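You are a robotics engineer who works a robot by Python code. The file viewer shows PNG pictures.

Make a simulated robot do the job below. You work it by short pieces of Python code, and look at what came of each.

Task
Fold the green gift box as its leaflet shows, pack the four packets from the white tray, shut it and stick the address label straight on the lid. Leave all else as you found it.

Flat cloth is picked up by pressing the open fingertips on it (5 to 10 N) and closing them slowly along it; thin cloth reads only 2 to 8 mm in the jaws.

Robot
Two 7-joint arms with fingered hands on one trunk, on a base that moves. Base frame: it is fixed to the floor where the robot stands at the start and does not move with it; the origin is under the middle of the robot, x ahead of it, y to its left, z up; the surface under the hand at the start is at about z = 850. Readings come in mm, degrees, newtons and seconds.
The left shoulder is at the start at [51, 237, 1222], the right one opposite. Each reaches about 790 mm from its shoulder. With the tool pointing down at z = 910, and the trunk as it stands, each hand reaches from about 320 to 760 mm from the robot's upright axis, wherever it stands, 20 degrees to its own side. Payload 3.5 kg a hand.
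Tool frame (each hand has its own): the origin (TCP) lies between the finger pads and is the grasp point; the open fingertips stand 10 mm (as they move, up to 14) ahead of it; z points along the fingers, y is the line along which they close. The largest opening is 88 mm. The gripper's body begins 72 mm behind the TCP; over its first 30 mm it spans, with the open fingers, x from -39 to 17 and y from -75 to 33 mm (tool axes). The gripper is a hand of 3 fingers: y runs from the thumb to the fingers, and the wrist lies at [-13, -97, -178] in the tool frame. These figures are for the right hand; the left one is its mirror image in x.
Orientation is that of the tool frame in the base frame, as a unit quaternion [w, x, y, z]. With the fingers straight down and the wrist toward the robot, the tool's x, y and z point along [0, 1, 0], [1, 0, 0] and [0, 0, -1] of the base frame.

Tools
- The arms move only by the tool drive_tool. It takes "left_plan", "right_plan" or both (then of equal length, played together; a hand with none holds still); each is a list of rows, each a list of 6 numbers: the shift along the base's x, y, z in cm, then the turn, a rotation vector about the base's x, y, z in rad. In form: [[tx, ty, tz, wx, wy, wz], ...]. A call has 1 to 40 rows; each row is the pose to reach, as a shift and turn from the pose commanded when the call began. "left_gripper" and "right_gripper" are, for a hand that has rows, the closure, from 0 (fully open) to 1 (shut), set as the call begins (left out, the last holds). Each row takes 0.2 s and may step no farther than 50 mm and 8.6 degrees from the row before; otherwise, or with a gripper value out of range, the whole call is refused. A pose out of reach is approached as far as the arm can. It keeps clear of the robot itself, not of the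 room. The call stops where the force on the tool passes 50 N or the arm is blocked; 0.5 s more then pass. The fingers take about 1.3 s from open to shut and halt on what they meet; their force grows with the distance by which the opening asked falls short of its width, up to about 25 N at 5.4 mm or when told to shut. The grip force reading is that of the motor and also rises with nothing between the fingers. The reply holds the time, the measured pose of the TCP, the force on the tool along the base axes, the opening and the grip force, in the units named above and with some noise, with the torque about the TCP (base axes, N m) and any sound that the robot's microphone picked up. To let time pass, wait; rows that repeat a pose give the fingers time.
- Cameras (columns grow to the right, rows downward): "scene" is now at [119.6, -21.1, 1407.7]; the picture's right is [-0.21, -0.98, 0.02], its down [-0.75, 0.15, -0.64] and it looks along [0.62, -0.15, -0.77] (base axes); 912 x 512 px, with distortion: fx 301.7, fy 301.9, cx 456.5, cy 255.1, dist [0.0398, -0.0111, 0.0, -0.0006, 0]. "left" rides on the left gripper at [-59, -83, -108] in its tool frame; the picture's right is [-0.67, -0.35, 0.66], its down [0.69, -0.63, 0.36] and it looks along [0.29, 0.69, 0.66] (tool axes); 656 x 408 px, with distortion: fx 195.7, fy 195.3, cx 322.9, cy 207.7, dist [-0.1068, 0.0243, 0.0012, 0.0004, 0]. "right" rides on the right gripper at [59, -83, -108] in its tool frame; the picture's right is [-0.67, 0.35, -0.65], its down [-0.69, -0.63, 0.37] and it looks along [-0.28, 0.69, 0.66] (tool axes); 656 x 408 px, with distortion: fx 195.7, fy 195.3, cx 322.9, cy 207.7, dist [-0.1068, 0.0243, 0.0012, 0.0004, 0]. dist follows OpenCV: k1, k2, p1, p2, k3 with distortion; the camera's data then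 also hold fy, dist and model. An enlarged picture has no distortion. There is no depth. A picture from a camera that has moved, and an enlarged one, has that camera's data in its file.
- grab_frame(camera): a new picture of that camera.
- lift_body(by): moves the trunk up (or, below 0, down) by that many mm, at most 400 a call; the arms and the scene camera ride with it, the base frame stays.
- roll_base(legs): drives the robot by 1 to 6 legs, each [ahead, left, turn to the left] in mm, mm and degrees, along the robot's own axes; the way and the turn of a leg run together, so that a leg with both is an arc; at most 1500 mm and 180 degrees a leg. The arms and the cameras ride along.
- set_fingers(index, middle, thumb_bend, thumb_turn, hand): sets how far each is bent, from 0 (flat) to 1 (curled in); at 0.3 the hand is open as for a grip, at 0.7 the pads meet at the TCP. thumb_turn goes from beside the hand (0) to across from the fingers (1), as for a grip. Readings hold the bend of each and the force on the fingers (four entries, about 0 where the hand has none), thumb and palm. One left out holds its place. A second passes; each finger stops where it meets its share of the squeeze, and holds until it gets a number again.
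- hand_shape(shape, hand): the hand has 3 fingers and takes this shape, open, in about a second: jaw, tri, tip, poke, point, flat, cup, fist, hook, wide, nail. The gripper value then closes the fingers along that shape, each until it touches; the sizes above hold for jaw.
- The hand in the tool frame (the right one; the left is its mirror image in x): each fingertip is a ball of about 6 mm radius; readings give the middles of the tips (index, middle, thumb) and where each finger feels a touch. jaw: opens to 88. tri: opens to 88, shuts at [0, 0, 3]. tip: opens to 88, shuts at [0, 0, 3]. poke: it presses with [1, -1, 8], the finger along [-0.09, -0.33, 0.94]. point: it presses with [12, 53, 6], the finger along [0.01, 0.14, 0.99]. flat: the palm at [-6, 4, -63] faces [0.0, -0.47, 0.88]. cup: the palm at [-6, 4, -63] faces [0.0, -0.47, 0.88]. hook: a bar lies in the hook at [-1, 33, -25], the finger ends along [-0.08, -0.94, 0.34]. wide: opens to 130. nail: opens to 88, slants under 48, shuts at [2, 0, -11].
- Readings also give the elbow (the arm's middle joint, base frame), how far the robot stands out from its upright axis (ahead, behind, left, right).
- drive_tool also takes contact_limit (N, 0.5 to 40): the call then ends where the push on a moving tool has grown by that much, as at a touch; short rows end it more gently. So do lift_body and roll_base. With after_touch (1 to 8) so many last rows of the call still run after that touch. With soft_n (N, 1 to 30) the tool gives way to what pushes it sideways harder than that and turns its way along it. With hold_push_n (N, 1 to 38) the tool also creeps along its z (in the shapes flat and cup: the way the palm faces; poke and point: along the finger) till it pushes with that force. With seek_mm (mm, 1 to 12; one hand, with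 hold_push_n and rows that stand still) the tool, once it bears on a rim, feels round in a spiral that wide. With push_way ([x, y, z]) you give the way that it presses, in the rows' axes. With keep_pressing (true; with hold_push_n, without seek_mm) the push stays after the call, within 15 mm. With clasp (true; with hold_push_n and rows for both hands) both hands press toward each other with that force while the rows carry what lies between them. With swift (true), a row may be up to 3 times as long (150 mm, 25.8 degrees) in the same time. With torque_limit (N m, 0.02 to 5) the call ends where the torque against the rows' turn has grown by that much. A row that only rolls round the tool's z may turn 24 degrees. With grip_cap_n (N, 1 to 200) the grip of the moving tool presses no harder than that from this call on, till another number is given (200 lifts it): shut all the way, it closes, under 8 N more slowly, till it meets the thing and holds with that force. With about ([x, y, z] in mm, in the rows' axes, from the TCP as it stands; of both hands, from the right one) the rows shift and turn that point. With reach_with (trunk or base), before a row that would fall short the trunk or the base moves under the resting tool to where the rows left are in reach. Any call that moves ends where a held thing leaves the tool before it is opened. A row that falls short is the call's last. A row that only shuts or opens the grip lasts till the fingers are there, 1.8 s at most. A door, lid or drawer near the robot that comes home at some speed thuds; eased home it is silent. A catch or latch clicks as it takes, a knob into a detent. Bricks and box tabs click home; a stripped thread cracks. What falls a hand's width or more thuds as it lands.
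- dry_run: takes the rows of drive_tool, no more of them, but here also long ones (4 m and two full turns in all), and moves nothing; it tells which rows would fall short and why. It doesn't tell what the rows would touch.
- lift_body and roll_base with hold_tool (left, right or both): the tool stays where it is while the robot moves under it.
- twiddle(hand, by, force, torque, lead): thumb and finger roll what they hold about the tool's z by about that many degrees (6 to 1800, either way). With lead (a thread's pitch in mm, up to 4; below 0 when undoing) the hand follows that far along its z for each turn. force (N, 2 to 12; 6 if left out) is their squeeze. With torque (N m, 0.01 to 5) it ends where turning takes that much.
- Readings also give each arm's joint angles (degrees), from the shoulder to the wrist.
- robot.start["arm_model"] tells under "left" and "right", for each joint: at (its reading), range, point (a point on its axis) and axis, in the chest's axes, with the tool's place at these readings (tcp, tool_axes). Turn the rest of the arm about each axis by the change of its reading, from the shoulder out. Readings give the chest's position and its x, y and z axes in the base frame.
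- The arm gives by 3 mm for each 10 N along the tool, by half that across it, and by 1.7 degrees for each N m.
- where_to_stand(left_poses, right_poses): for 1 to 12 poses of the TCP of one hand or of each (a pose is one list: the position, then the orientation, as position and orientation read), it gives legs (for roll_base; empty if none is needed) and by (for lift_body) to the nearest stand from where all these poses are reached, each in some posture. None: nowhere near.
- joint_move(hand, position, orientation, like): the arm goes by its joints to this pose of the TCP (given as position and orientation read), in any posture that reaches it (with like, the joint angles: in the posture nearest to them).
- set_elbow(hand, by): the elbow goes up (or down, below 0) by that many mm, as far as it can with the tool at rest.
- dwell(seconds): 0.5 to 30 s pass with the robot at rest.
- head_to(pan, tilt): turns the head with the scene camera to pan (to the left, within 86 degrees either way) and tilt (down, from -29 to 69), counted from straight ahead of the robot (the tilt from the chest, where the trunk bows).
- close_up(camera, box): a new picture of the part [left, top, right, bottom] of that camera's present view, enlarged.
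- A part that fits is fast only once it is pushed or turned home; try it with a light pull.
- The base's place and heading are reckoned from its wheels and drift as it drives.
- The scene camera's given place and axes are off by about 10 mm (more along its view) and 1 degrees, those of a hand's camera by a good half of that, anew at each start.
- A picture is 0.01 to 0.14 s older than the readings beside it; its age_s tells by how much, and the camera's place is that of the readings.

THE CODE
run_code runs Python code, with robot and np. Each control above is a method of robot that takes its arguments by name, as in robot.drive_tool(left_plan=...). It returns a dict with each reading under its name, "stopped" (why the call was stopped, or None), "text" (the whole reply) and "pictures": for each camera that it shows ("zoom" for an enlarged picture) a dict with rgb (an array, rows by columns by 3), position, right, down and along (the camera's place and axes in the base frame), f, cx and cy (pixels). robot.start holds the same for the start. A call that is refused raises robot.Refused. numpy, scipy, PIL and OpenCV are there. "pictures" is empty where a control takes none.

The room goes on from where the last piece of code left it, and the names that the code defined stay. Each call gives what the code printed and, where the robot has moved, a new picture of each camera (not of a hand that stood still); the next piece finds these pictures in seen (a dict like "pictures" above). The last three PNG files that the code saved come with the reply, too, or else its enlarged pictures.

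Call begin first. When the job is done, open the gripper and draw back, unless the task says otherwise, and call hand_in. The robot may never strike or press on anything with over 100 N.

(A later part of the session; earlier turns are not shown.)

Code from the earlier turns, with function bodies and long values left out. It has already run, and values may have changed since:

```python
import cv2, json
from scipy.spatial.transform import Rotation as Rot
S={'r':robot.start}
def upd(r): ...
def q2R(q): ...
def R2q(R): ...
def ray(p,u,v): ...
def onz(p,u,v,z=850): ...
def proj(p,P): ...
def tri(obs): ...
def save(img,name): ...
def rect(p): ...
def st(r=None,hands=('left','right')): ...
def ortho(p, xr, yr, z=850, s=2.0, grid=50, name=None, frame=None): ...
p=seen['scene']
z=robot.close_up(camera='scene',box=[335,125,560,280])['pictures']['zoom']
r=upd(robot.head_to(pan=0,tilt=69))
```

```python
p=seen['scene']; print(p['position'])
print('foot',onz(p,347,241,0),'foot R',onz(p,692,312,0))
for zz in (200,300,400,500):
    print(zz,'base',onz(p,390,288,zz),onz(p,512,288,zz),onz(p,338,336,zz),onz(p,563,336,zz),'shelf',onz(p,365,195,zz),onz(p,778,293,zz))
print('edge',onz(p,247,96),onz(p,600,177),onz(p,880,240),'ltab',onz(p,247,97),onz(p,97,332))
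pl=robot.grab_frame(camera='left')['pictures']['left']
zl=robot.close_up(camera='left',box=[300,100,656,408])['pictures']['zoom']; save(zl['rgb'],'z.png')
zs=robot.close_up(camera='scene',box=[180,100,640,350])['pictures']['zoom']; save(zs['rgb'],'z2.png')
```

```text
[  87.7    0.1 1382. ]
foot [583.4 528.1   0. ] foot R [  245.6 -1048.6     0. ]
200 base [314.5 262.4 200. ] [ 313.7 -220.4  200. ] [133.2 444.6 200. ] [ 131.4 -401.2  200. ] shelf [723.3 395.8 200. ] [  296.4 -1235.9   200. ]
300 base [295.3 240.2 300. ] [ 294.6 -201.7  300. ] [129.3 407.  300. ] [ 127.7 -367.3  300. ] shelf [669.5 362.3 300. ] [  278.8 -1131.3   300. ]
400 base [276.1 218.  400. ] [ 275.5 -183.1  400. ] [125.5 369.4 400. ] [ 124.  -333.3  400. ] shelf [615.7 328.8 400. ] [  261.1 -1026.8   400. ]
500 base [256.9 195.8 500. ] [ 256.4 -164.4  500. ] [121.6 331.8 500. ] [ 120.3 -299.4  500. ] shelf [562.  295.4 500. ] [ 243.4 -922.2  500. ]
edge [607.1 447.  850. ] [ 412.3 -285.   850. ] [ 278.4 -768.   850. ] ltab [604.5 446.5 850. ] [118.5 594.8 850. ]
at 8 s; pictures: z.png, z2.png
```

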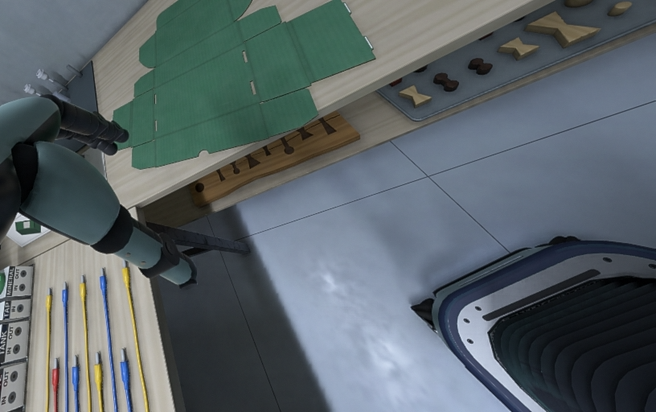

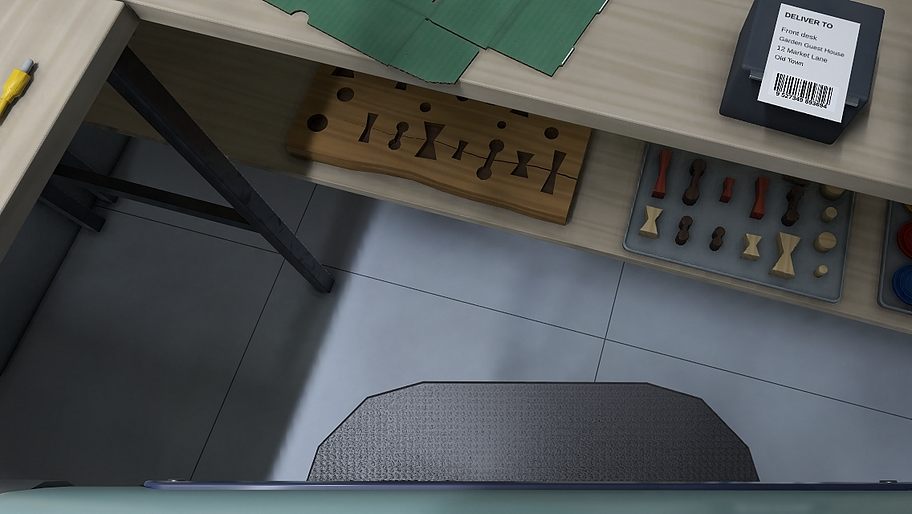

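```python
print(tri([(zs,568,225),(zl,360,138)]), tri([(zs,327,291),(zl,247,248)]), tri([(zs,604,339),(zl,428,177)]))
for zz in (0,100,200,300): print(zz,[onz(zl,u,v,zz) for u,v in [(412,308),(440,292),(480,262),(560,238),(650,250),(470,370),(520,405)]])
AM=robot.start['arm_model']
def fk(h,J,r=None,full=False):
    r=r or S['r']; m=AM[h]
    R=np.eye(3); t=np.zeros(3); pts=[]; axs=[]
    for i in range(7):
        a=np.array(m['axis'][i]); a=a/np.linalg.norm(a); pt=np.array(m['point'][i])
        pts.append(R@pt+t); axs.append(R@a)
        Ri=Rot.from_rotvec(a*np.radians(J[i]-m['at'][i])).as_matrix()
        t=R@(pt-Ri@pt)+t; R=R@Ri
    P=R@np.array(m['tcp'])+t; RT=R@np.array(m['tool_axes']).T
    C=np.array(r['chest axes']).T; c=np.array(r['chest position'])
    if full: return C@P+c, C@RT, np.array(pts)@C.T+c, np.array(axs)@C.T
    return C@P+c, C@RT
for h in ('left','right'):
    P,R,pts,axs=fk(h,S['r'][h+'_joint angles'],full=True); print(P,S['r'][h+'_position'],R2q(R)); print(pts)
```

```text
(array([554.1, -45.5, 424.5]), array([9.1, 9.1])) (array([542.8, 458.2, 133.5]), array([19.2, 19.2])) (array([ 432. , -134.1,  132.9]), array([13.7, 13.7]))
0 [array([203.3, 167.1,   0. ]), array([208.1,  77.6,   0. ]), array([226.8, -57.1,   0. ]), array([ 202.4, -220.2,    0. ]), array([ 126.2, -293.1,    0. ]), array([ 59. , 181.2,   0. ]), array([-14.2, 159.3,   0. ])]
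100 [array([213.5, 169.8, 100. ]), array([217.9,  87.5, 100. ]), array([235.2, -36.6, 100. ]), array([ 212.7, -186.7,  100. ]), array([ 142.6, -253.8,  100. ]), array([ 80.7, 182.9, 100. ]), array([ 13.3, 162.6, 100. ])]
200 [array([223.8, 172.6, 200. ]), array([227.8,  97.3, 200. ]), array([243.6, -16. , 200. ]), array([ 223. , -153.2,  200. ]), array([ 158.9, -214.5,  200. ]), array([102.4, 184.5, 200. ]), array([ 40.8, 166. , 200. ])]
300 [array([234. , 175.3, 300. ]), array([237.6, 107.1, 300. ]), array([251.9,   4.5, 300. ]), array([ 233.3, -119.7,  300. ]), array([ 175.3, -175.2,  300. ]), array([124.1, 186.1, 300. ]), array([ 68.3, 169.3, 300. ])]
[ 412.1  261.8 1152.3] [415.3, 260.3, 1150.4] [0.002700167834732025, 0.707611812981005, 0.7065962268599962, 5.8400482315354996e-05]
[[  30.9  174.7 1214.6]
 [  47.9  239.5 1221.6]
 [  80.3  323.9 1222. ]
 [ 180.6  511.  1234.8]
 [ 239.9  444.7 1270.8]
 [ 314.5  275.2 1329.7]
 [ 347.8  275.  1285.9]]
[ 412.8 -213.1 1136.3] [415.2, -215.4, 1134.1] [0.00021996074428843408, 0.7072161627965283, 0.7069971725718578, 0.000498670255828121]
[[  30.9 -171.3 1215.1]
 [  49.2 -235.6 1224. ]
 [  94.9 -313.4 1220. ]
 [ 224.5 -482.  1221.3]
 [ 272.  -405.9 1255.5]
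 [ 315.8 -225.8 1314. ]
 [ 349.  -225.8 1270.1]]
at 8 s; pictures: none, as the robot has not moved
```

```python
r=upd(robot.roll_base(legs=[[0,0,-15],[120,290,0]]))
st(); print(r['stands out'])
r=upd(robot.head_to(pan=0,tilt=50))
```

```text
left p [658.9, 401.7, 1149.9] q [0.0, 0.79, 0.613, -0.001] F [-0.2, -0.4, -0.4] w 87.5 ff [0.0, 0.0, 0.0, 0.1, 0.0, 0.0] J [55.4, 81.4, -23.7, 132.4, 109.3, -110.0, 96.3] el [494.6, 698.9, 1234.4]
right p [542.2, -57.6, 1133.5] q [-0.002, 0.79, 0.613, -0.001] F [0.1, 0.0, 1.0] w 87.6 ff [0.1, 0.0, 0.0, 0.0, 0.0, 0.0] J [62.4, 72.2, -32.3, 134.3, 107.8, -118.3, 108.6] el [291.1, -271.8, 1220.9]
t 11.5 stopped None base [192.6, 251.6, -14.4] chest [187.1, 254.2, 1217.5]
[480.0, 242.0, 579.0, 550.0]
at 13 s; pictures: scene, right, left
```

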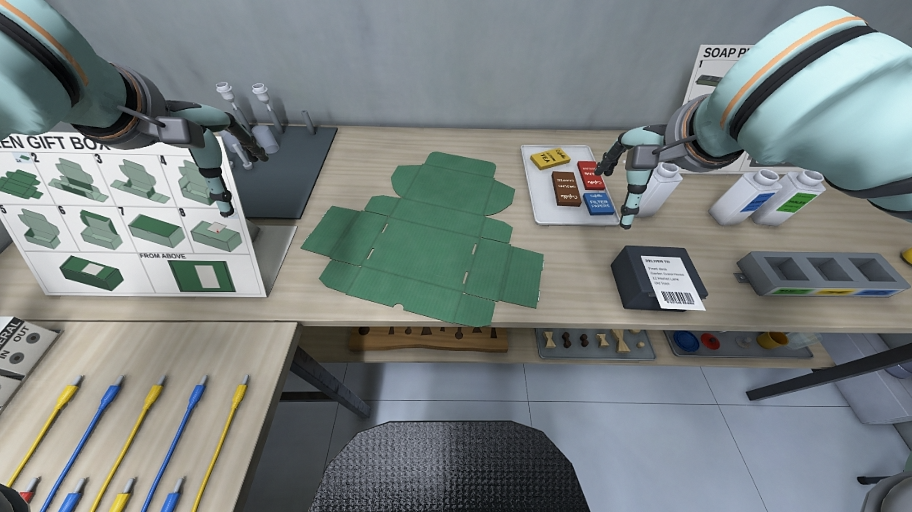

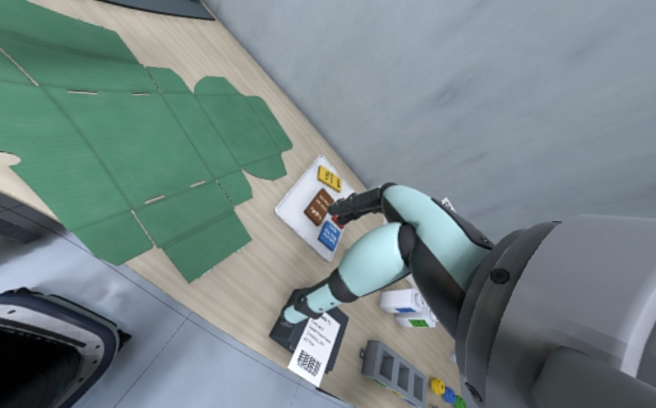

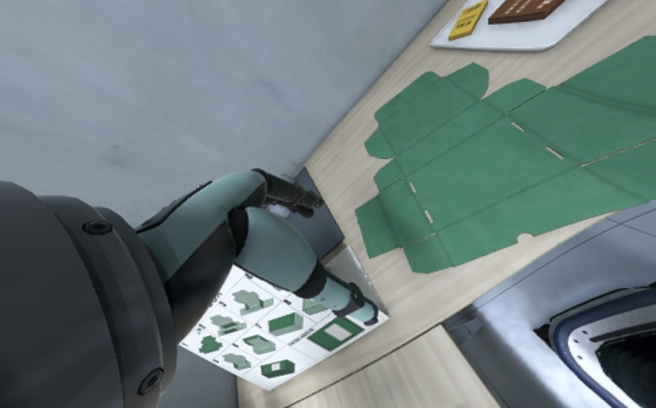

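```python
WO=np.array([192.6,251.6,0.]); WA=-15.0
def Rz(a): return Rot.from_euler('z',a,degrees=True).as_matrix()
def Rx(a): return Rot.from_euler('x',a,degrees=True).as_matrix()
def Ry(a): return Rot.from_euler('y',a,degrees=True).as_matrix()
RW=Rz(WA)
def toW(P): return (np.array(P,float)-WO)@RW
def toB(P): return np.array(P,float)@RW.T+WO
def camW(p):
    q=dict(p); q['position']=toW(p['position'])
    for k in ('right','down','along'): q[k]=np.array(p[k])@RW
    return q
def pose(h,r=None):
    r=r or S['r']; return toW(r[h+'_position']), RW.T@q2R(r[h+'_orientation'])
def tips(h,r=None):
    r=r or S['r']; P,R=pose(h,r); return np.array(r[h+'_fingertips'])@R.T+P
def force(h,r=None):
    r=r or S['r']; return np.array(r[h+'_force'])@RW
DOWN=np.array([[0,1,0],[1,0,0],[0,0,-1.]]).T
def grab(c='scene'): return camW(robot.grab_frame(camera=c)['pictures'][c])
def zoom(c,box,name=None):
    p=camW(robot.close_up(camera=c,box=[int(b) for b in box])['pictures']['zoom'])
    if name: save(p['rgb'],name)
    return p
def zoomat(c,P,half=60,name=None):
    p=grab(c); u,v=proj(p,P)[0]; H,W=p['rgb'].shape[:2]; hw=half*W/H
    u=min(max(u,hw),W-hw); v=min(max(v,half),H-half)
    return zoom(c,[u-hw,v-half,u+hw,v+half],name)
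def st(hands=('left','right'),r=None):
    r=r or S['r']
    if isinstance(hands,str): hands=(hands,)
    for h in hands:
        P,R=pose(h,r)
        print(h[0].upper(),'P',P,'z',np.round(R[:,2],2).tolist(),'y',np.round(R[:,1],2).tolist(),'F',force(h,r),'w',r[h+'_grip_width'],'ff',r.get(h+'_finger forces'),'J',np.round(r[h+'_joint angles']).astype(int).tolist(),'el',np.round(toW(r[h+'_elbow'])).astype(int).tolist())
    extra=[l for l in r['text'].split('\n') if not l.startswith(('left_','right_','time_s','trunk travel','robot x','stands out','chest ','head pan'))]
    print('  t',r['time_s'],'stopped:',r['stopped'],extra)
def interp(P0,R0,P1,R1,n):
    rv=Rot.from_matrix(R1@R0.T).as_rotvec()
    return [(P0+(P1-P0)*k/n, Rot.from_rotvec(rv*k/n).as_matrix()@R0) for k in range(1,n+1)]
def nsteps(P0,R0,P1,R1,step,astep):
    return max(1,int(np.ceil(max(np.linalg.norm(P1-P0)/step, np.degrees(Rot.from_matrix(R1@R0.T).magnitude())/astep)-1e-6)))
CMD={}
def cur(h):
    return CMD.get(h) or pose(h)
def rows_of(h,poses,base):
    P0,R0=base
    return [list(map(float,np.r_[RW@(P-P0)/10, RW@Rot.from_matrix(R@R0.T).as_rotvec()])) for P,R in poses]
def expand(wps,step,astep):
    # wps: {hand:[(P,R),...]} equal length
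    hs=list(wps); n=len(wps[hs[0]]); out={h:[] for h in hs}; last={h:cur(h) for h in hs}
    for i in range(n):
        tg={h:(np.array(wps[h][i][0],float) if wps[h][i][0] is not None else last[h][0], wps[h][i][1] if wps[h][i][1] is not None else last[h][1]) for h in hs}
        k=max(nsteps(*last[h],*tg[h],step,astep) for h in hs)
        for h in hs: out[h]+=interp(*last[h],*tg[h],k); last[h]=tg[h]
    return out
def go(L=None,R=None,step=30,astep=7,hold=0,lg=None,rg=None,quiet=False,**kw):
    wps={}
    for h,w in (('left',L),('right',R)):
        if w is not None: wps[h]=w if isinstance(w,list) else [w]
    seq=expand(wps,step,astep)
    for h in seq: seq[h]+= [seq[h][-1]]*hold
    n=len(next(iter(seq.values()))); i=0
    while i<n:
        a={}; j=min(n,i+40)
        for h in seq: a[h+'_plan']=rows_of(h,seq[h][i:j],cur(h))
        if lg is not None and i==0: a['left_gripper']=lg
        if rg is not None and i==0: a['right_gripper']=rg
        r=upd(robot.drive_tool(**a,**kw))
        for h in seq:
            Pm,Rm=pose(h)
            if r['stopped'] or 'hold_push_n' in kw or 'soft_n' in kw or np.linalg.norm(Pm-seq[h][j-1][0])>8: CMD.pop(h,None)
            else: CMD[h]=seq[h][j-1]
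        if r['stopped']: break
        i=j
    if not quiet: st(tuple(seq))
    return r
def dry(L=None,R=None):
    a={}
    for h,w in (('left',L),('right',R)):
        if w is not None:
            w=w if isinstance(w,list) else [w]
            a[h+'_plan']=rows_of(h,[(np.array(P,float),Rm) for P,Rm in w],cur(h))
    r=robot.dry_run(**a); print(r['text']); return r
def jmove(h,P,R,like=None):
    kw={} if like is None else {'like':[float(x) for x in like]}
    r=upd(robot.joint_move(hand=h,position=toB(P).tolist(),orientation=R2q(RW@R),**kw)); CMD.pop(h,None); st(h); return r
def shape(h,s):
    r=upd(robot.hand_shape(shape=s,hand=h)); print(h,s,r[h+'_fingertips'],r[h+'_bend']); return r
def fingers(h,**kw):
    r=upd(robot.set_fingers(hand=h,**kw)); print(h,r[h+'_fingertips'],r[h+'_bend'],r[h+'_finger forces']); return r
p=camW(seen['scene'])
ortho(p,(250,1100),(-700,650),s=0.9,grid=100,name='o0.png')
home0=p
st()
```

```text
L P [ 410.4  264.4 1150.5] z [-0.0, -0.0, -1.0] y [1.0, 0.01, -0.0] F [ 0.2 -1.1  0.5] w 87.5 ff [0.1, 0.0, 0.1, 0.0, 0.0, 0.1] J [56, 81, -24, 132, 109, -110, 96] el [176, 510, 1234]
R P [ 417.7 -210.3 1134.2] z [-0.0, 0.0, -1.0] y [1.0, 0.01, -0.0] F [ 0.1 -0.6  0. ] w 87.6 ff [0.0, 0.1, 0.1, 0.1, 0.0, 0.1] J [62, 72, -32, 134, 108, -118, 109] el [231, -480, 1221]
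  t 12.7 stopped: None []
at 13 s; pictures: o0.png
```

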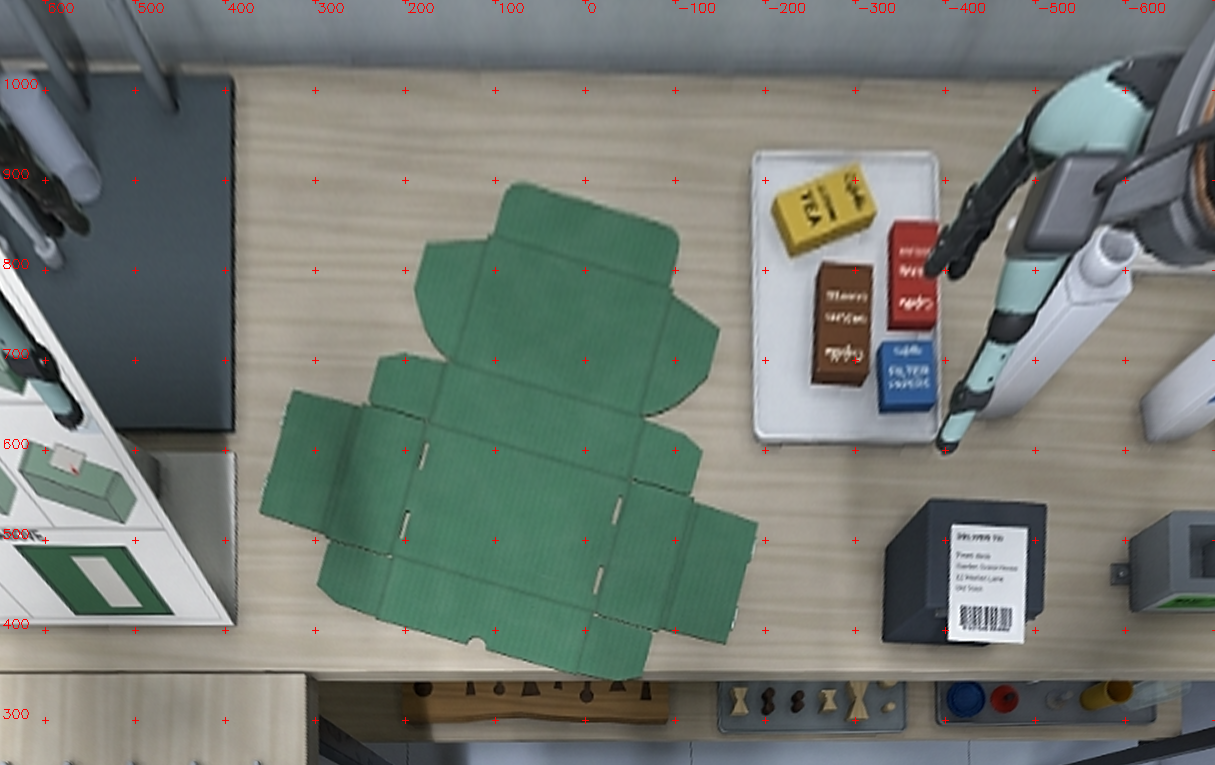

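```python
Rr=Rx(25)@Rz(90)@DOWN
dry(R=([400,-40,1130],Rr))
go(R=([400,-40,1130],Rr))
ims=[]
for s in ['jaw','nail','poke','point','flat','tip']:
    shape('right',s)
    P,R=pose('right')
    zz=zoomat('scene',P-R[:,2]*50,half=85)
    im=zz['rgb'].copy(); cv2.putText(im,s,(10,30),0,1,(255,0,0),2)
    for t in tips('right'):
        u,v=proj(zz,t)[0]; cv2.circle(im,(int(u),int(v)),3,(255,0,0),-1)
    ims.append(im[:,100:812])
save(np.vstack([np.hstack(ims[:2]),np.hstack(ims[2:4]),np.hstack(ims[4:])]),'z.png')
```

```text
every row is in reach
right fingertips at the last pose, as now bent (base frame): [[574.0, 155.0, 1150.0], [588.0, 152.0, 1150.0], [555.0, 66.0, 1109.0]]
R P [ 399.5  -40.1 1130.4] z [-0.0, 0.42, -0.91] y [-0.0, 0.91, 0.42] F [ 0.8 -0.2 -0.7] w 87.6 ff [0.1, 0.0, 0.1, 0.0, 0.0, 0.1] J [47, 33, -14, 115, 122, -96, 5] el [273, -362, 1059]
  t 16.4 stopped: None ["right joints allow a turn about the tool's z of: [120.0, -60.0]"]
right jaw [[4.6, 48.6, 1.9], [-9.3, 49.8, 4.1], [-0.3, -49.4, 0.4]] [0.3, 0.3, 0.3, 0.97]
right nail [[0.6, 48.7, 1.1], [-6.9, -3.2, -37.6], [-0.3, -49.4, 0.4]] [0.3, 0.92, 0.33, 0.97]
right poke [[0.5, 4.5, 2.5], [-6.4, -3.1, -34.9], [9.0, 3.4, -31.4]] [0.7, 0.89, 1.0, 0.92]
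right point [[11.6, 53.8, -1.9], [-8.0, -6.1, -45.4], [16.1, 27.0, -21.5]] [0.28, 0.98, 1.0, 0.59]
right flat [[10.8, 79.0, -17.6], [-8.3, 82.6, -10.3], [33.7, 46.2, -40.1]] [0.02, 0.06, 0.74, 0.2]
right tip [[-0.1, 51.2, 1.5], [-7.6, -2.8, -35.4], [9.0, -45.0, 3.6]] [0.29, 0.9, 0.32, 0.91]
at 23 s; pictures: scene, right, z.png
```

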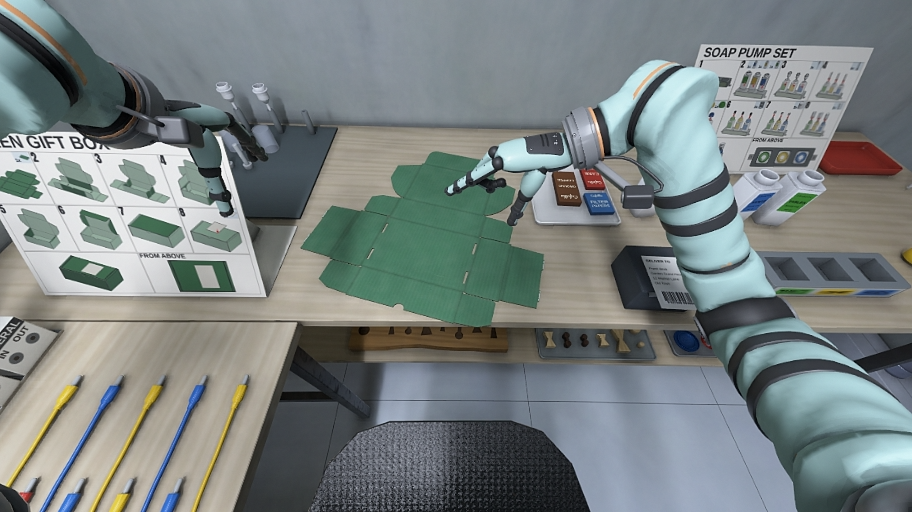

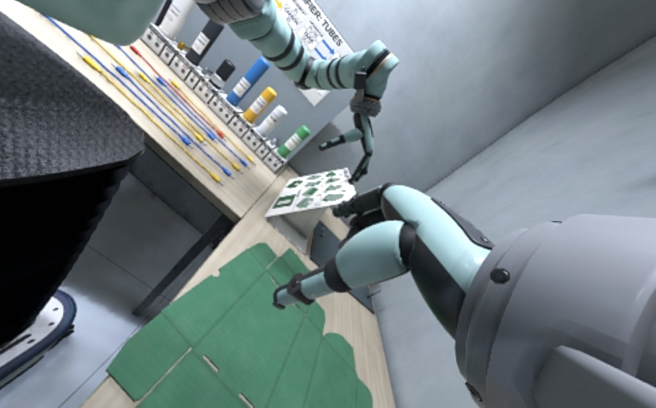

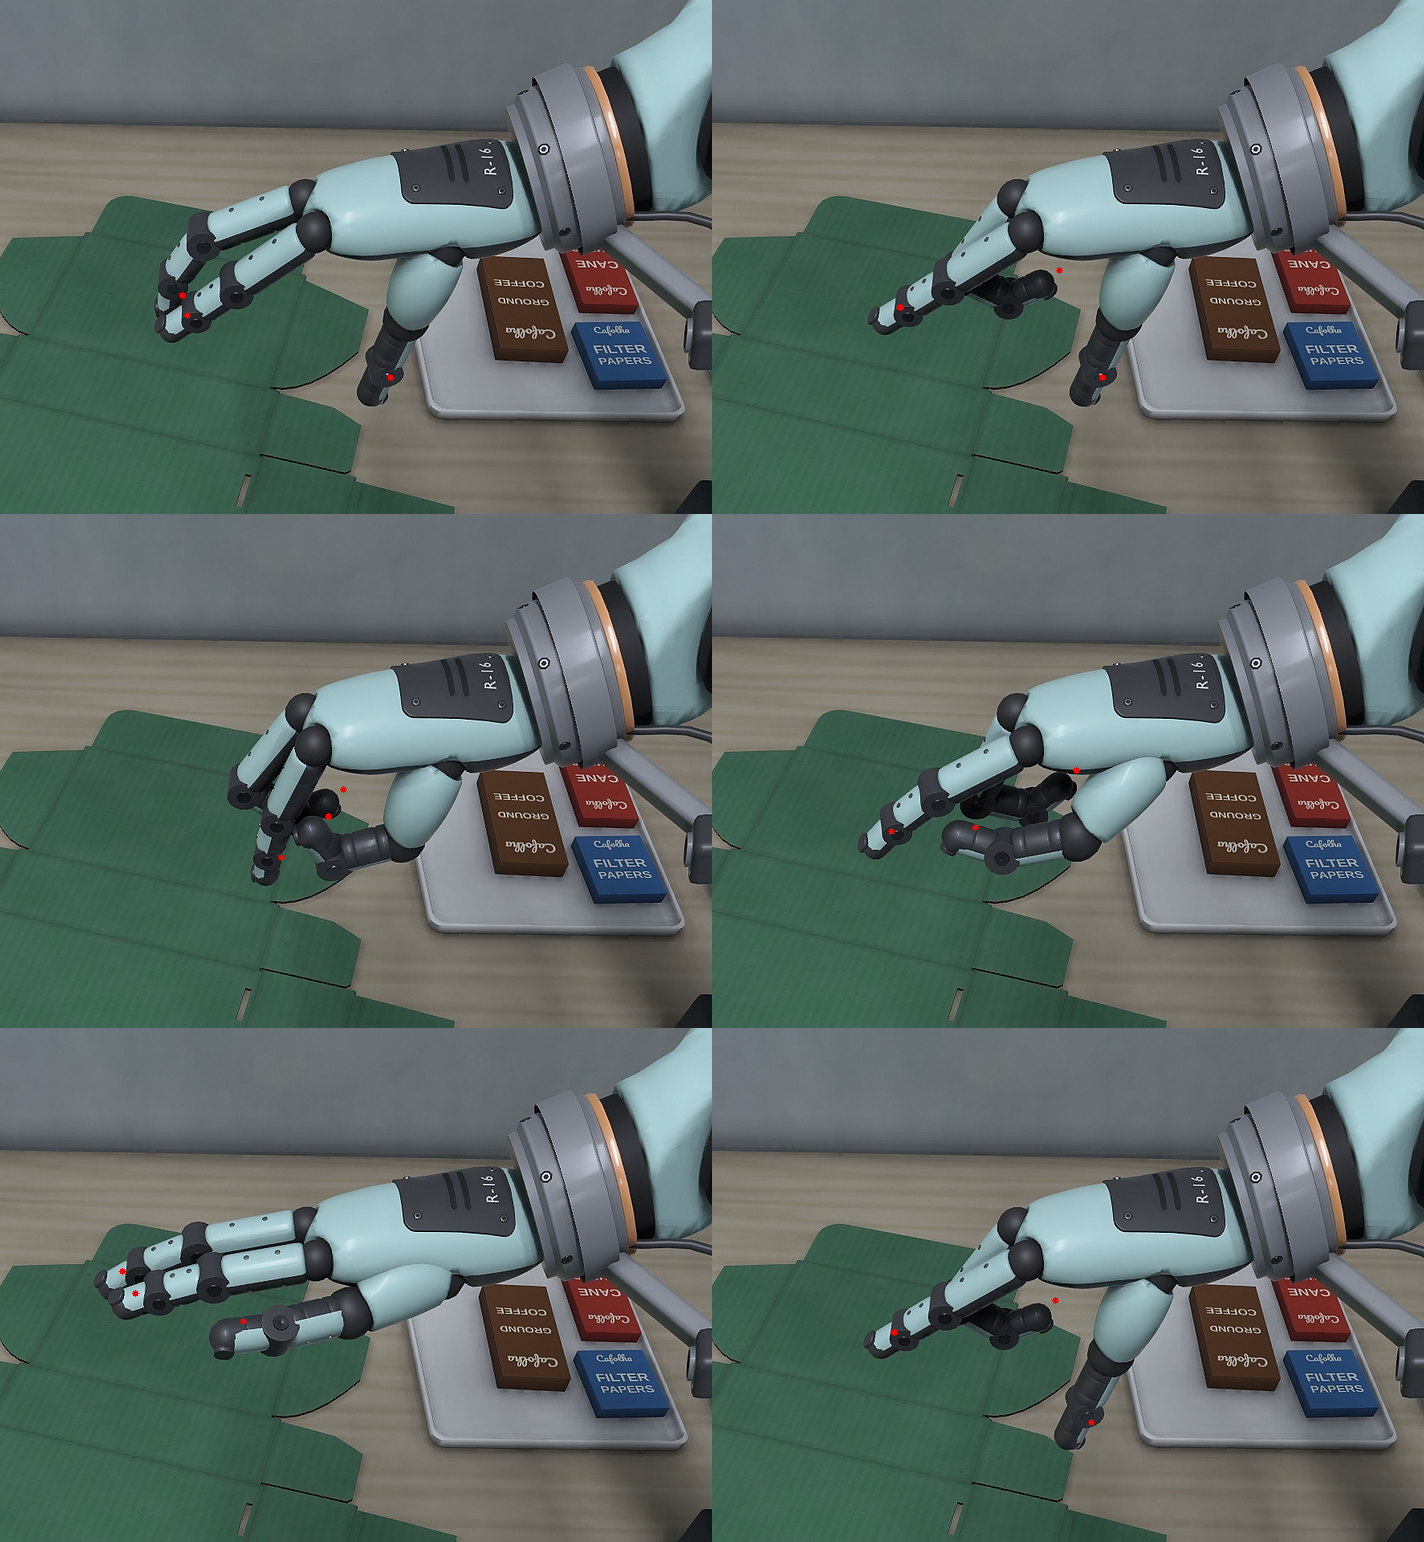

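```python
def ori(h,yaw=0,tilt=0,roll=0):
    s=1 if h=='right' else -1
    return Rz(s*yaw)@Ry(-tilt)@Rx(s*roll)@DOWN
def tipoff(h,i=0): return np.array(S['r'][h+'_fingertips'][i],float)
def at(h,T,R,off=None):
    off=tipoff(h) if off is None else np.array(off,float)
    return (np.array(T,float)-R@off,R)
def G(h,w,**kw): return go(**{('L' if h=='left' else 'R'):w},**kw)
shape('right','point'); shape('left','point')
cal=[]
def calshot(h):
    upd(robot.dwell(seconds=0.5)); T=tips(h)[0]; zz=zoomat('scene',T,half=43); cal.append((zz,T))
Rr=ori('right',70,10)
for T in [(400,0,1100),(420,-60,900),(560,-80,900),(700,-20,900),(560,80,900),(600,0,1050)]:
    G('right',at('right',T,Rr),step=40); calshot('right')
G('right',at('right',(450,-150,1100),Rr),step=40)
def montage(items,name,half=70,cols=4,k=2):
    out=[]
    for zz,T in items:
        u,v=proj(zz,T)[0]
        M=np.array([[k,0,k*half-k*u],[0,k,k*half-k*v]],float)
        im=cv2.warpAffine(zz['rgb'],M,(2*k*half,2*k*half),flags=cv2.INTER_CUBIC)
        im=(255*(im/255.)**0.7).astype(np.uint8)
        cv2.drawMarker(im,(k*half,k*half),(255,0,0),cv2.MARKER_CROSS,10,1)
        rr=zz['f']*6/np.dot(T-zz['position'],zz['along'])
        cv2.circle(im,(k*half,k*half),int(rr*k),(255,0,0),1)
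        out.append(im)
    while len(out)%cols: out.append(out[0]*0)
    save(np.vstack([np.hstack(out[i:i+cols]) for i in range(0,len(out),cols)]),name)
montage(cal,'z.png',half=100,cols=3)
```

```text
right point [[11.9, 54.6, -1.4], [-8.4, -6.0, -43.8], [16.7, 27.1, -23.1]] [0.27, 0.96, 1.0, 0.61]
left point [[-11.8, 56.9, -1.6], [8.2, -6.8, -42.7], [-14.8, 28.2, -23.1]] [0.25, 0.96, 1.0, 0.61]
R P [ 390.3  -54.2 1090.9] z [0.06, 0.16, -0.98] y [0.33, 0.93, 0.17] F [0.4 0.  0. ] w 0.0 ff [0.0, 0.0, 0.0, 0.0, 0.1, 0.1] J [48, 41, -24, 126, 104, -98, 33] el [271, -390, 1078]
  t 28.2 stopped: None ["right joints allow a turn about the tool's z of: [90.0, -90.0]"]
R P [ 412.1 -113.7  892.6] z [0.06, 0.16, -0.98] y [0.33, 0.93, 0.17] F [0.1 0.1 0.4] w 0.0 ff [0.0, 0.0, 0.0, 0.0, 0.1, 0.0] J [19, 33, -20, 112, 88, -84, -9] el [147, -387, 975]
  t 30.5 stopped: None ["right joints allow a turn about the tool's z of: [100.0, -240.0]"]
R P [ 555.2 -132.9  893.2] z [0.05, 0.16, -0.99] y [0.33, 0.93, 0.17] F [ 0.  -0.1 -0.4] w 0.0 ff [0.1, 0.0, 0.0, 0.0, 0.0, 0.0] J [40, 27, -18, 74, 96, -84, -28] el [249, -341, 1018]
  t 32.9 stopped: None ["right joints allow a turn about the tool's z of: [140.0, -60.0]"]
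R P [649.4 -92.9 890.2] z [0.06, 0.16, -0.98] y [0.33, 0.93, 0.17] F [ 0.6 -0.5 -0.5] w 0.0 ff [0.0, 0.1, 0.1, 0.1, 0.0, 0.1] J [72, 14, -14, 12, 98, -75, -61] el [341, -228, 1133]
  t 34.9 stopped: None ['right hand out of reach, approached as far as the arm can: row 3 (row 3: the arm is stretched; short by 10.0 mm and 0.0 degrees)', "right joints allow a turn about the tool's z of: [0.0, 0.0]"]
R P [552.3  26.7 893. ] z [0.06, 0.16, -0.98] y [0.33, 0.93, 0.17] F [-0.1 -0.  -0.3] w 0.0 ff [0.1, 0.0, 0.0, 0.1, 0.1, 0.0] J [50, 14, -30, 68, 82, -72, -18] el [280, -257, 1028]
  t 37.2 stopped: None ["right joints allow a turn about the tool's z of: [90.0, -40.0]"]
R P [ 589.1  -53.1 1041.9] z [0.06, 0.16, -0.98] y [0.34, 0.93, 0.17] F [ 0.5  0.  -0.5] w 0.0 ff [0.1, 0.0, 0.0, 0.1, 0.1, 0.0] J [61, 26, -23, 72, 100, -91, -8] el [321, -304, 1101]
  t 39.7 stopped: None ["right joints allow a turn about the tool's z of: [140.0, -50.0]"]
R P [ 439.7 -200.9 1091.6] z [0.06, 0.16, -0.98] y [0.34, 0.92, 0.18] F [-0.1 -0.5 -0.7] w 0.0 ff [0.0, 0.0, 0.1, 0.0, 0.1, 0.1] J [38, 56, -8, 113, 123, -96, 6] el [207, -468, 1100]
  t 41.9 stopped: None ["right joints allow a turn about the tool's z of: [110.0, -60.0]"]
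at 42 s; pictures: scene, right, left, z.png
```

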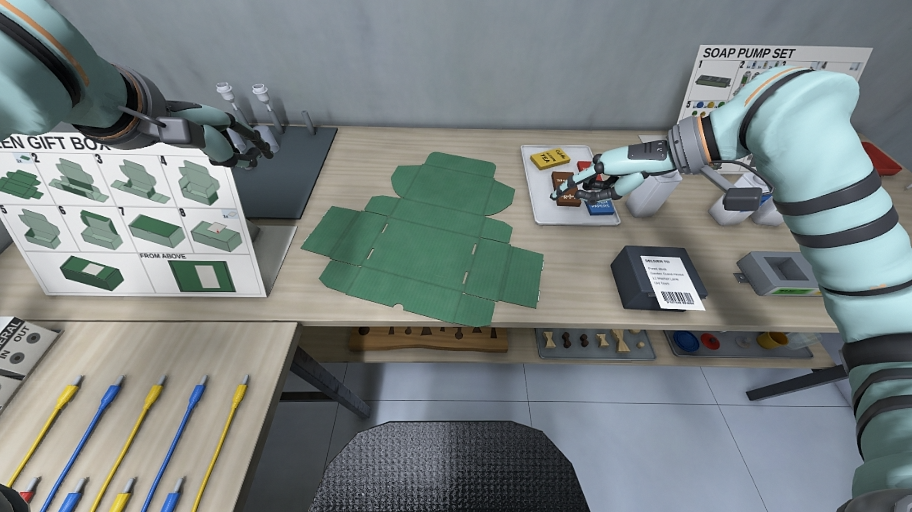

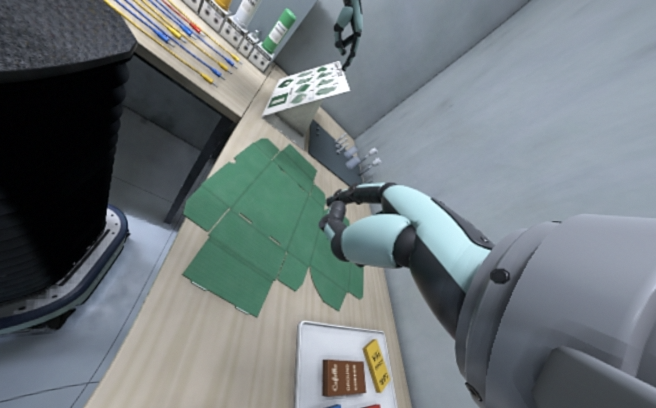

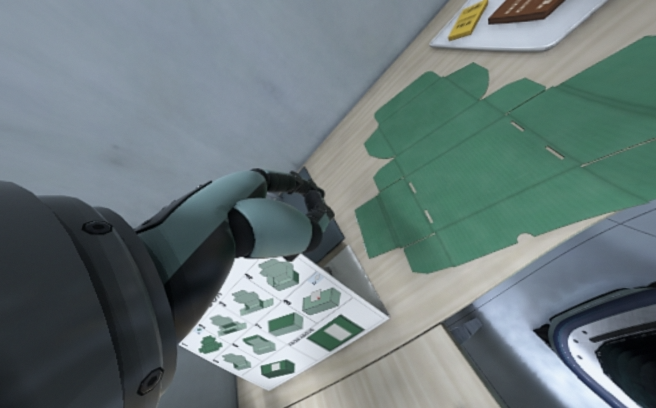

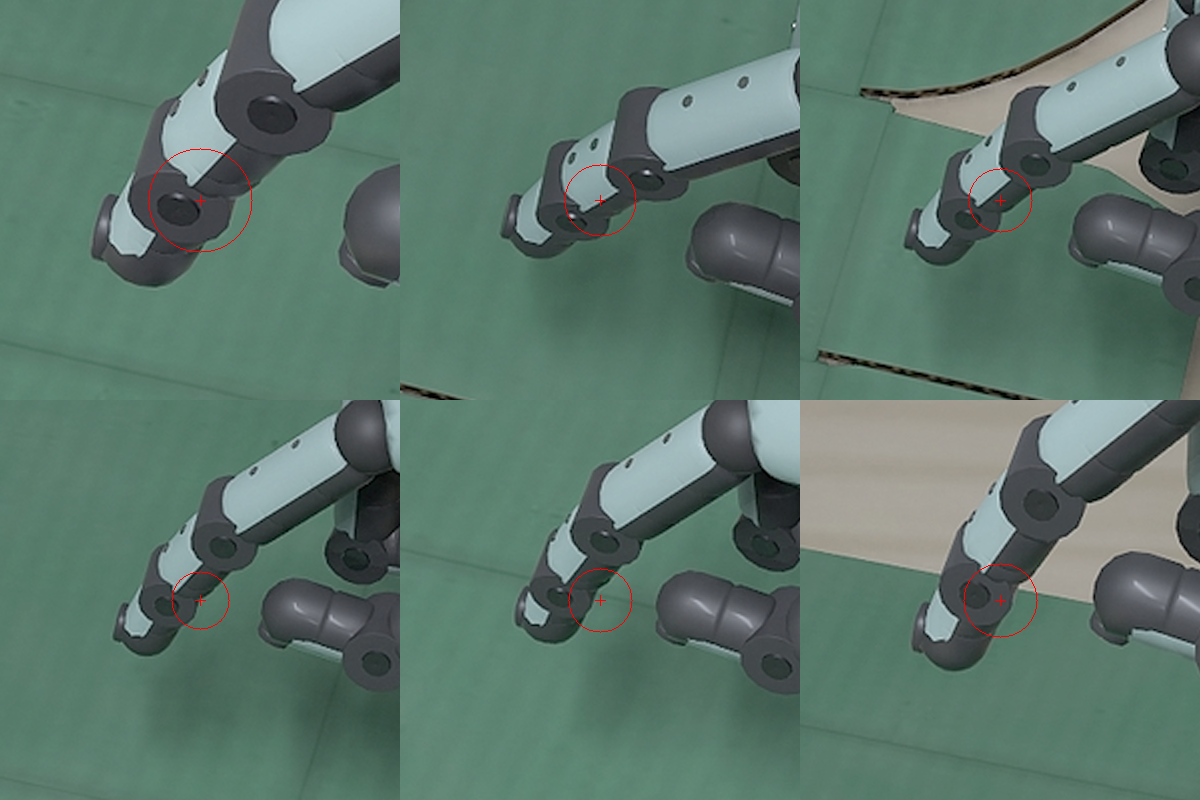

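```python
calpx=[(152,240),(141,227),(142,237),(148,230),(152,213),(153,236)]
Rl=ori('left',60,10)
G('left',at('left',(420,120,1100),Rl),step=40); calshot('left')
for T in [(420,100,900),(600,170,900),(560,0,900),(640,80,1050)]:
    G('left',at('left',T,Rl),step=40); calshot('left')
G('left',at('left',(450,150,1100),Rl),step=40)
montage(cal[6:],'z.png',half=100,cols=3)
```

```text
L P [ 402.9  169.8 1091.7] z [0.08, -0.16, -0.98] y [0.49, -0.85, 0.18] F [-0.2 -0.1  0.3] w 80.6 ff [0.0, 0.0, 0.0, 0.0, 0.0, 0.0] J [36, 56, -10, 127, 111, -92, 24] el [192, 470, 1095]
  t 44.5 stopped: None ["left joints allow a turn about the tool's z of: [80.0, -90.0]"]
L P [402.4 152.3 889.3] z [0.08, -0.16, -0.98] y [0.49, -0.85, 0.18] F [ 0.3 -0.5 -0.2] w 80.6 ff [0.0, 0.0, 0.0, 0.0, 0.1, 0.0] J [13, 35, -16, 116, 83, -80, -5] el [108, 405, 973]
  t 46.7 stopped: None ["left joints allow a turn about the tool's z of: [240.0, -90.0]"]
L P [582.7 219.3 890.7] z [0.08, -0.16, -0.98] y [0.49, -0.85, 0.18] F [-0.6  0.4 -0.3] w 80.6 ff [0.0, 0.1, 0.0, 0.0, 0.1, 0.1] J [42, 31, -13, 65, 98, -82, -32] el [241, 367, 1034]
  t 48.6 stopped: None ["left joints allow a turn about the tool's z of: [40.0, -180.0]"]
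L P [543.9  51.5 890.8] z [0.08, -0.15, -0.98] y [0.49, -0.85, 0.17] F [ 0.3  0.6 -0.3] w 80.6 ff [0.0, 0.1, 0.1, 0.0, 0.0, 0.0] J [40, 19, -24, 81, 77, -75, -10] el [237, 302, 997]
  t 50.7 stopped: None ["left joints allow a turn about the tool's z of: [70.0, -90.0]"]
L P [ 623.5  132.2 1039.9] z [0.08, -0.15, -0.98] y [0.49, -0.85, 0.17] F [0.6 0.5 1. ] w 80.6 ff [0.0, 0.1, 0.0, 0.0, 0.0, 0.0] J [61, 29, -17, 66, 98, -90, -10] el [310, 326, 1106]
  t 52.6 stopped: None ["left joints allow a turn about the tool's z of: [40.0, -160.0]"]
L P [ 433.6  202.2 1091.7] z [0.09, -0.15, -0.98] y [0.49, -0.85, 0.18] F [ 0.9 -0.1  0.9] w 80.6 ff [0.0, 0.0, 0.0, 0.1, 0.1, 0.0] J [36, 54, -6, 118, 115, -97, 17] el [193, 460, 1087]
  t 54.9 stopped: None ["left joints allow a turn about the tool's z of: [70.0, -100.0]"]
at 55 s; pictures: scene, left, z.png
```

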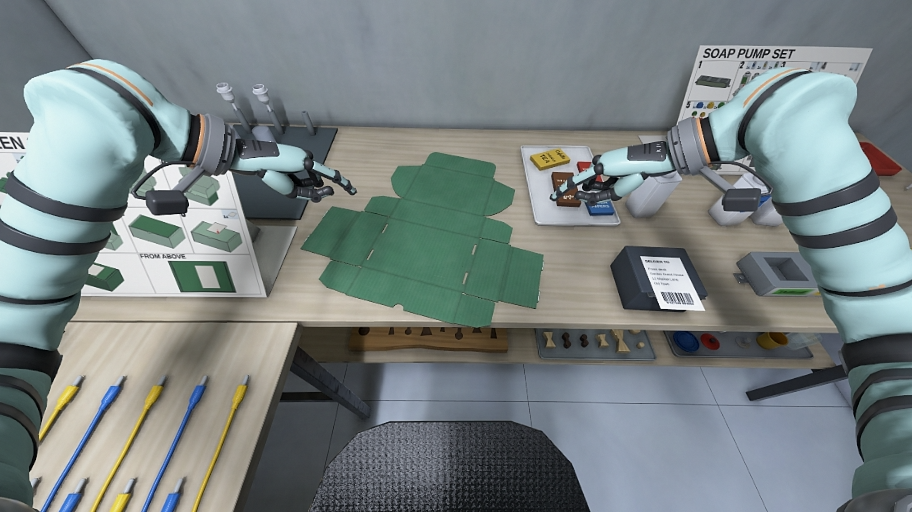

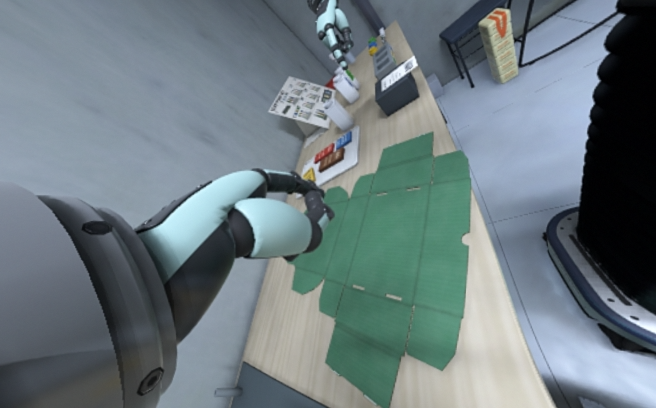

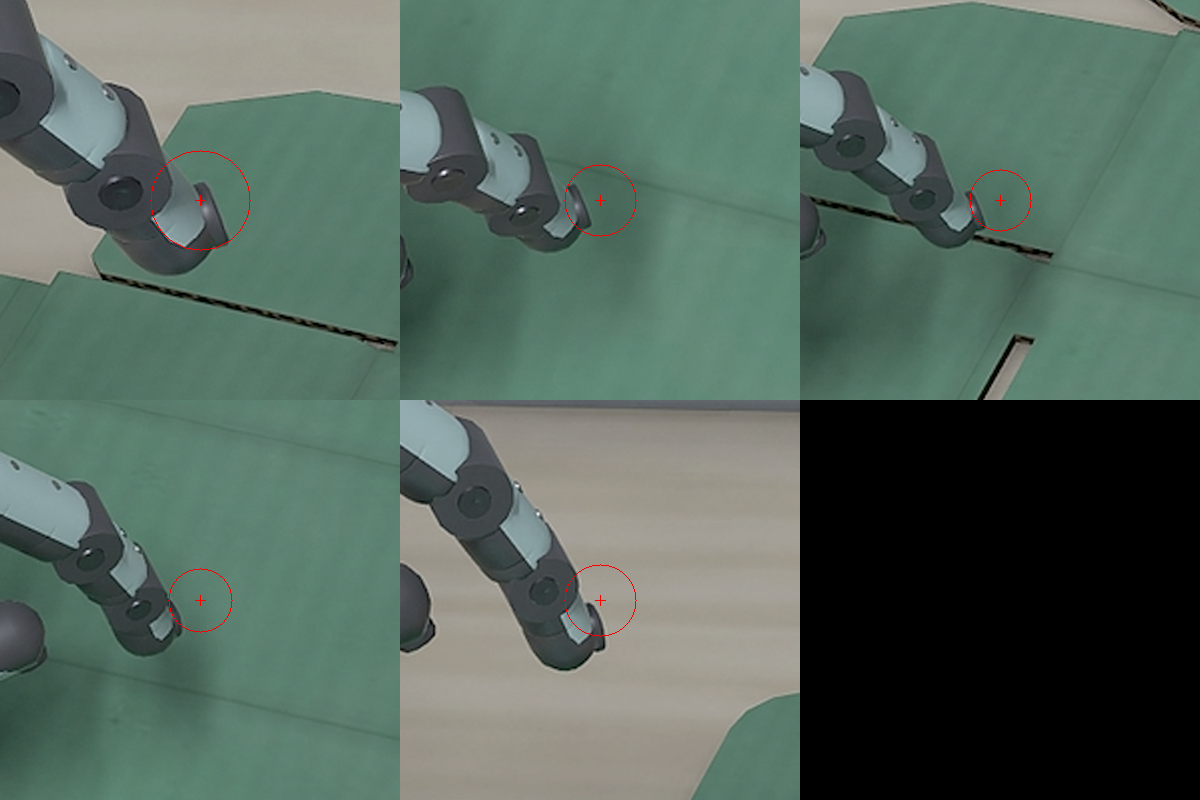

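```python
from scipy.optimize import least_squares
calpx+= [(168,226),(149,219),(148,218),(145,225),(164,234)]
calobs=[(zz,T,proj(zz,T)[0]+(np.array(px)-200)/2) for (zz,T),px in zip(cal,calpx)]
def corr(p,x):
    A=np.array([p['right'],p['down'],p['along']]).T
    q=dict(p); q['position']=p['position']+A@x[:3]
    A2=A@Rot.from_rotvec(np.radians(x[3:6])).as_matrix()
    q['right'],q['down'],q['along']=A2.T
    return q
def res(x): return np.r_[np.concatenate([proj(corr(zz,x),T)[0]-uv for zz,T,uv in calobs])/2, x[:3]/10,x[3:]/1]
s=least_squares(res,np.zeros(6)); print(np.round(s.x,2).tolist(), res(s.x)[:-6].reshape(-1,2)*2)
CC={'scene':s.x,'left':np.zeros(6),'right':np.zeros(6)}
def grab(c='scene'): return corr(camW(robot.grab_frame(camera=c)['pictures'][c]),CC[c])
def zoom(c,box,name=None):
    p=corr(camW(robot.close_up(camera=c,box=[int(b) for b in box])['pictures']['zoom']),CC[c])
    if name: save(p['rgb'],name)
    return p
shape('left','poke'); shape('right','poke')
Rr=ori('right',45,10)
G('right',at('right',(480,-230,875),Rr))
G('right',at('right',(480,-230,845),Rr),step=2,contact_limit=2); print(tips('right')[0])
upd(robot.dwell(seconds=0.5)); print(tips('right')[0],force('right'))
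G('right',at('right',(480,-230,875),Rr))
G('right',at('right',(520,50,875),Rr))
G('right',at('right',(520,50,845),Rr),step=2,contact_limit=2); print(tips('right')[0])
upd(robot.dwell(seconds=0.5)); print(tips('right')[0],force('right'))
G('right',at('right',(520,50,875),Rr))
```

```text
[-2.18, -2.77, -6.04, 0.13, 1.07, -0.55] [[ 1.3 -0.6]
 [-1.3 -1.1]
 [ 0.1 -2.9]
 [-0.2  0.4]
 [-1.   4.3]
 [ 1.9  1.4]
 [-1.4  0.8]
 [-1.2 -0.9]
 [ 2.  -0.7]
 [ 1.1  0.6]
 [-1.2 -1.2]]
left poke [[-1.1, 4.1, 3.6], [8.5, -3.3, -35.1], [-10.1, 2.3, -31.1]] [0.7, 0.9, 1.0, 0.93]
right poke [[1.7, 4.6, 3.7], [-8.1, -2.7, -37.0], [10.3, 2.0, -32.3]] [0.66, 0.91, 1.0, 0.92]
R P [ 475.6 -231.1  880.5] z [0.12, 0.12, -0.98] y [0.7, 0.69, 0.17] F [ 0.1 -0.3  0.8] w 0.0 ff [0.0, 0.0, 0.1, 0.0, 0.0, 0.1] J [15, 35, -7, 104, 80, -76, -6] el [124, -401, 976]
  t 60.8 stopped: None ["right joints allow a turn about the tool's z of: [100.0, -230.0]"]
R P [ 477.8 -230.2  858.1] z [0.12, 0.12, -0.98] y [0.7, 0.69, 0.17] F [-0.3 -1.   2. ] w 0.0 ff [1.8, 0.0, 0.1, 0.0, 0.0, 0.0] J [14, 33, -7, 101, 78, -74, -10] el [117, -397, 968]
  t 64.1 stopped: stopped in row 14 (right hand): the force on the tool changed by as much as was asked; the commanded pose now lies on the row's line, as far along as the tool got ["right joints allow a turn about the tool's z of: [90.0, -230.0]", "stopped in row 14 (right hand): the force on the tool changed by as much as was asked; the commanded pose now lies on the row's line, as far along as the tool got"]
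[ 477.  -228.4  856. ]
[ 476.8 -227.3  855. ] [-1.1 -0.5  1.7]
R P [ 479.4 -234.   877.4] z [0.12, 0.12, -0.99] y [0.69, 0.7, 0.17] F [ 0.5  0.9 -0.2] w 0.0 ff [0.0, 0.1, 0.1, 0.0, 0.0, 0.0] J [15, 35, -7, 103, 80, -76, -7] el [127, -405, 978]
  t 65.2 stopped: None ["right joints allow a turn about the tool's z of: [100.0, -230.0]"]
R P [518.9  50.2 878.1] z [0.12, 0.12, -0.99] y [0.69, 0.7, 0.17] F [ 0.2 -1.  -0.4] w 0.0 ff [0.0, 0.0, 0.0, 0.0, 0.1, 0.0] J [41, 12, -38, 86, 47, -68, 24] el [245, -258, 988]
  t 67.8 stopped: None ["right joints allow a turn about the tool's z of: [50.0, -90.0]"]
R P [521.6  46.1 862.1] z [0.12, 0.12, -0.99] y [0.69, 0.7, 0.17] F [ 0.1 -0.4 -1.2] w 0.0 ff [0.0, 0.1, 0.0, 0.0, 0.0, 0.1] J [40, 12, -38, 84, 46, -65, 22] el [240, -257, 988]
  t 70.3 stopped: stopped in row 10 (right hand): the force on the tool changed by as much as was asked; the commanded pose now lies on the row's line, as far along as the tool got ["right joints allow a turn about the tool's z of: [50.0, -90.0]", "stopped in row 10 (right hand): the force on the tool changed by as much as was asked; the commanded pose now lies on the row's line, as far along as the tool got"]
[520.1  46.2 860.3]
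[518.4  47.6 859.2] [ 0.3  0.2 -0.1]
R P [522.   50.4 879.7] z [0.13, 0.12, -0.98] y [0.7, 0.69, 0.18] F [ 0.  -0.1  0.5] w 0.0 ff [0.1, 0.0, 0.0, 0.0, 0.0, 0.1] J [41, 12, -38, 85, 47, -67, 24] el [244, -259, 991]
  t 71.6 stopped: None ["right joints allow a turn about the tool's z of: [50.0, -90.0]"]
at 72 s; pictures: scene, right, left
```

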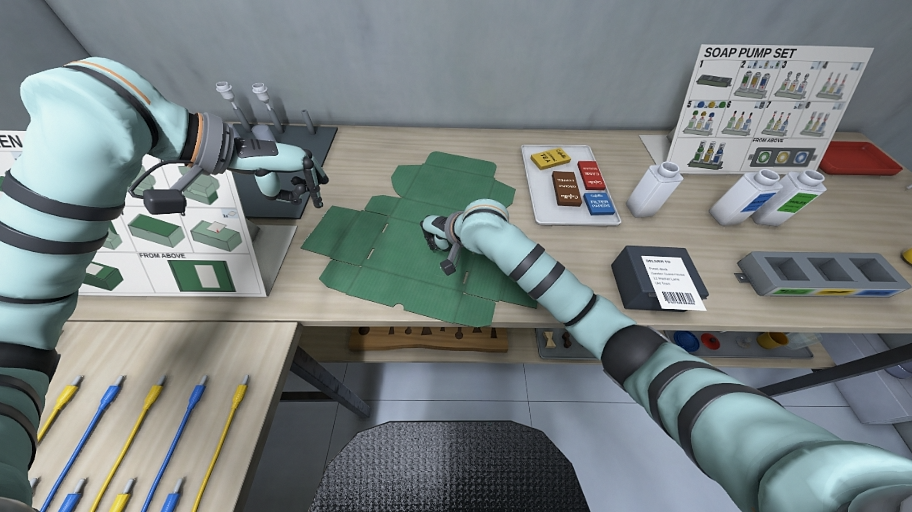

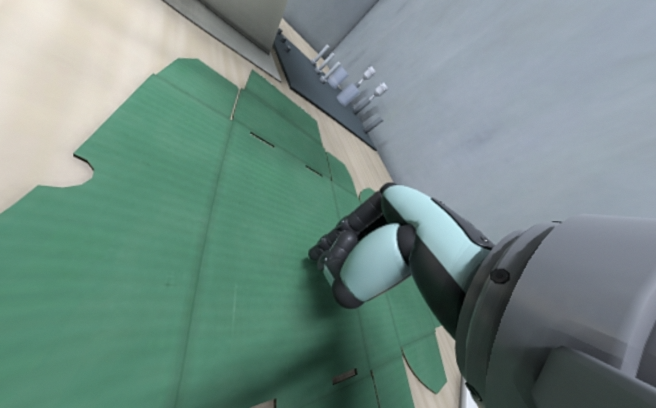

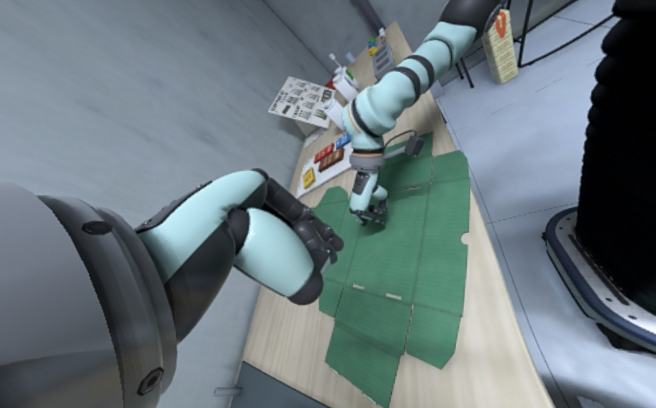

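```python
def avgtips(h,n=5):
    a=[]
    for i in range(n):
        r=upd(robot.dwell(seconds=0.5)); a.append(r[h+'_fingertips'])
    a=np.array(a); return a.mean(0),a.std(0)
G('right',at('right',(450,-200,1050),Rr),step=40)
print(avgtips('right')); print(avgtips('left'))
z=zoom('scene',[290,140,560,335])
im=ortho(z,(-170,380),(-300,300),z=852,s=2,name='o1.png',frame=((514,86),-16))
```

```text
R P [ 455.2 -199.1 1052.6] z [0.13, 0.13, -0.98] y [0.7, 0.69, 0.18] F [-0.4  1.4  0.8] w 0.0 ff [0.0, 0.1, 0.1, 0.0, 0.0, 0.0] J [30, 54, -9, 123, 94, -88, 29] el [184, -465, 1070]
  t 73.7 stopped: None ["right joints allow a turn about the tool's z of: [80.0, -110.0]"]
(array([[  1.4,  -1. ,   2. ],
       [ -6.9,  -3.4, -39.1],
       [  5.1,  -2.6, -34.2]]), array([[0., 0., 0.],
       [0., 0., 0.],
       [0., 0., 0.]]))
(array([[ -2.3,   1.3,   2.8],
       [  8.1,  -4. , -40.5],
       [ -5.4,  -3.1, -34.7]]), array([[0., 0., 0.],
       [0., 0., 0.],
       [0., 0., 0.]]))
at 79 s; pictures: scene, right, o1.png
```

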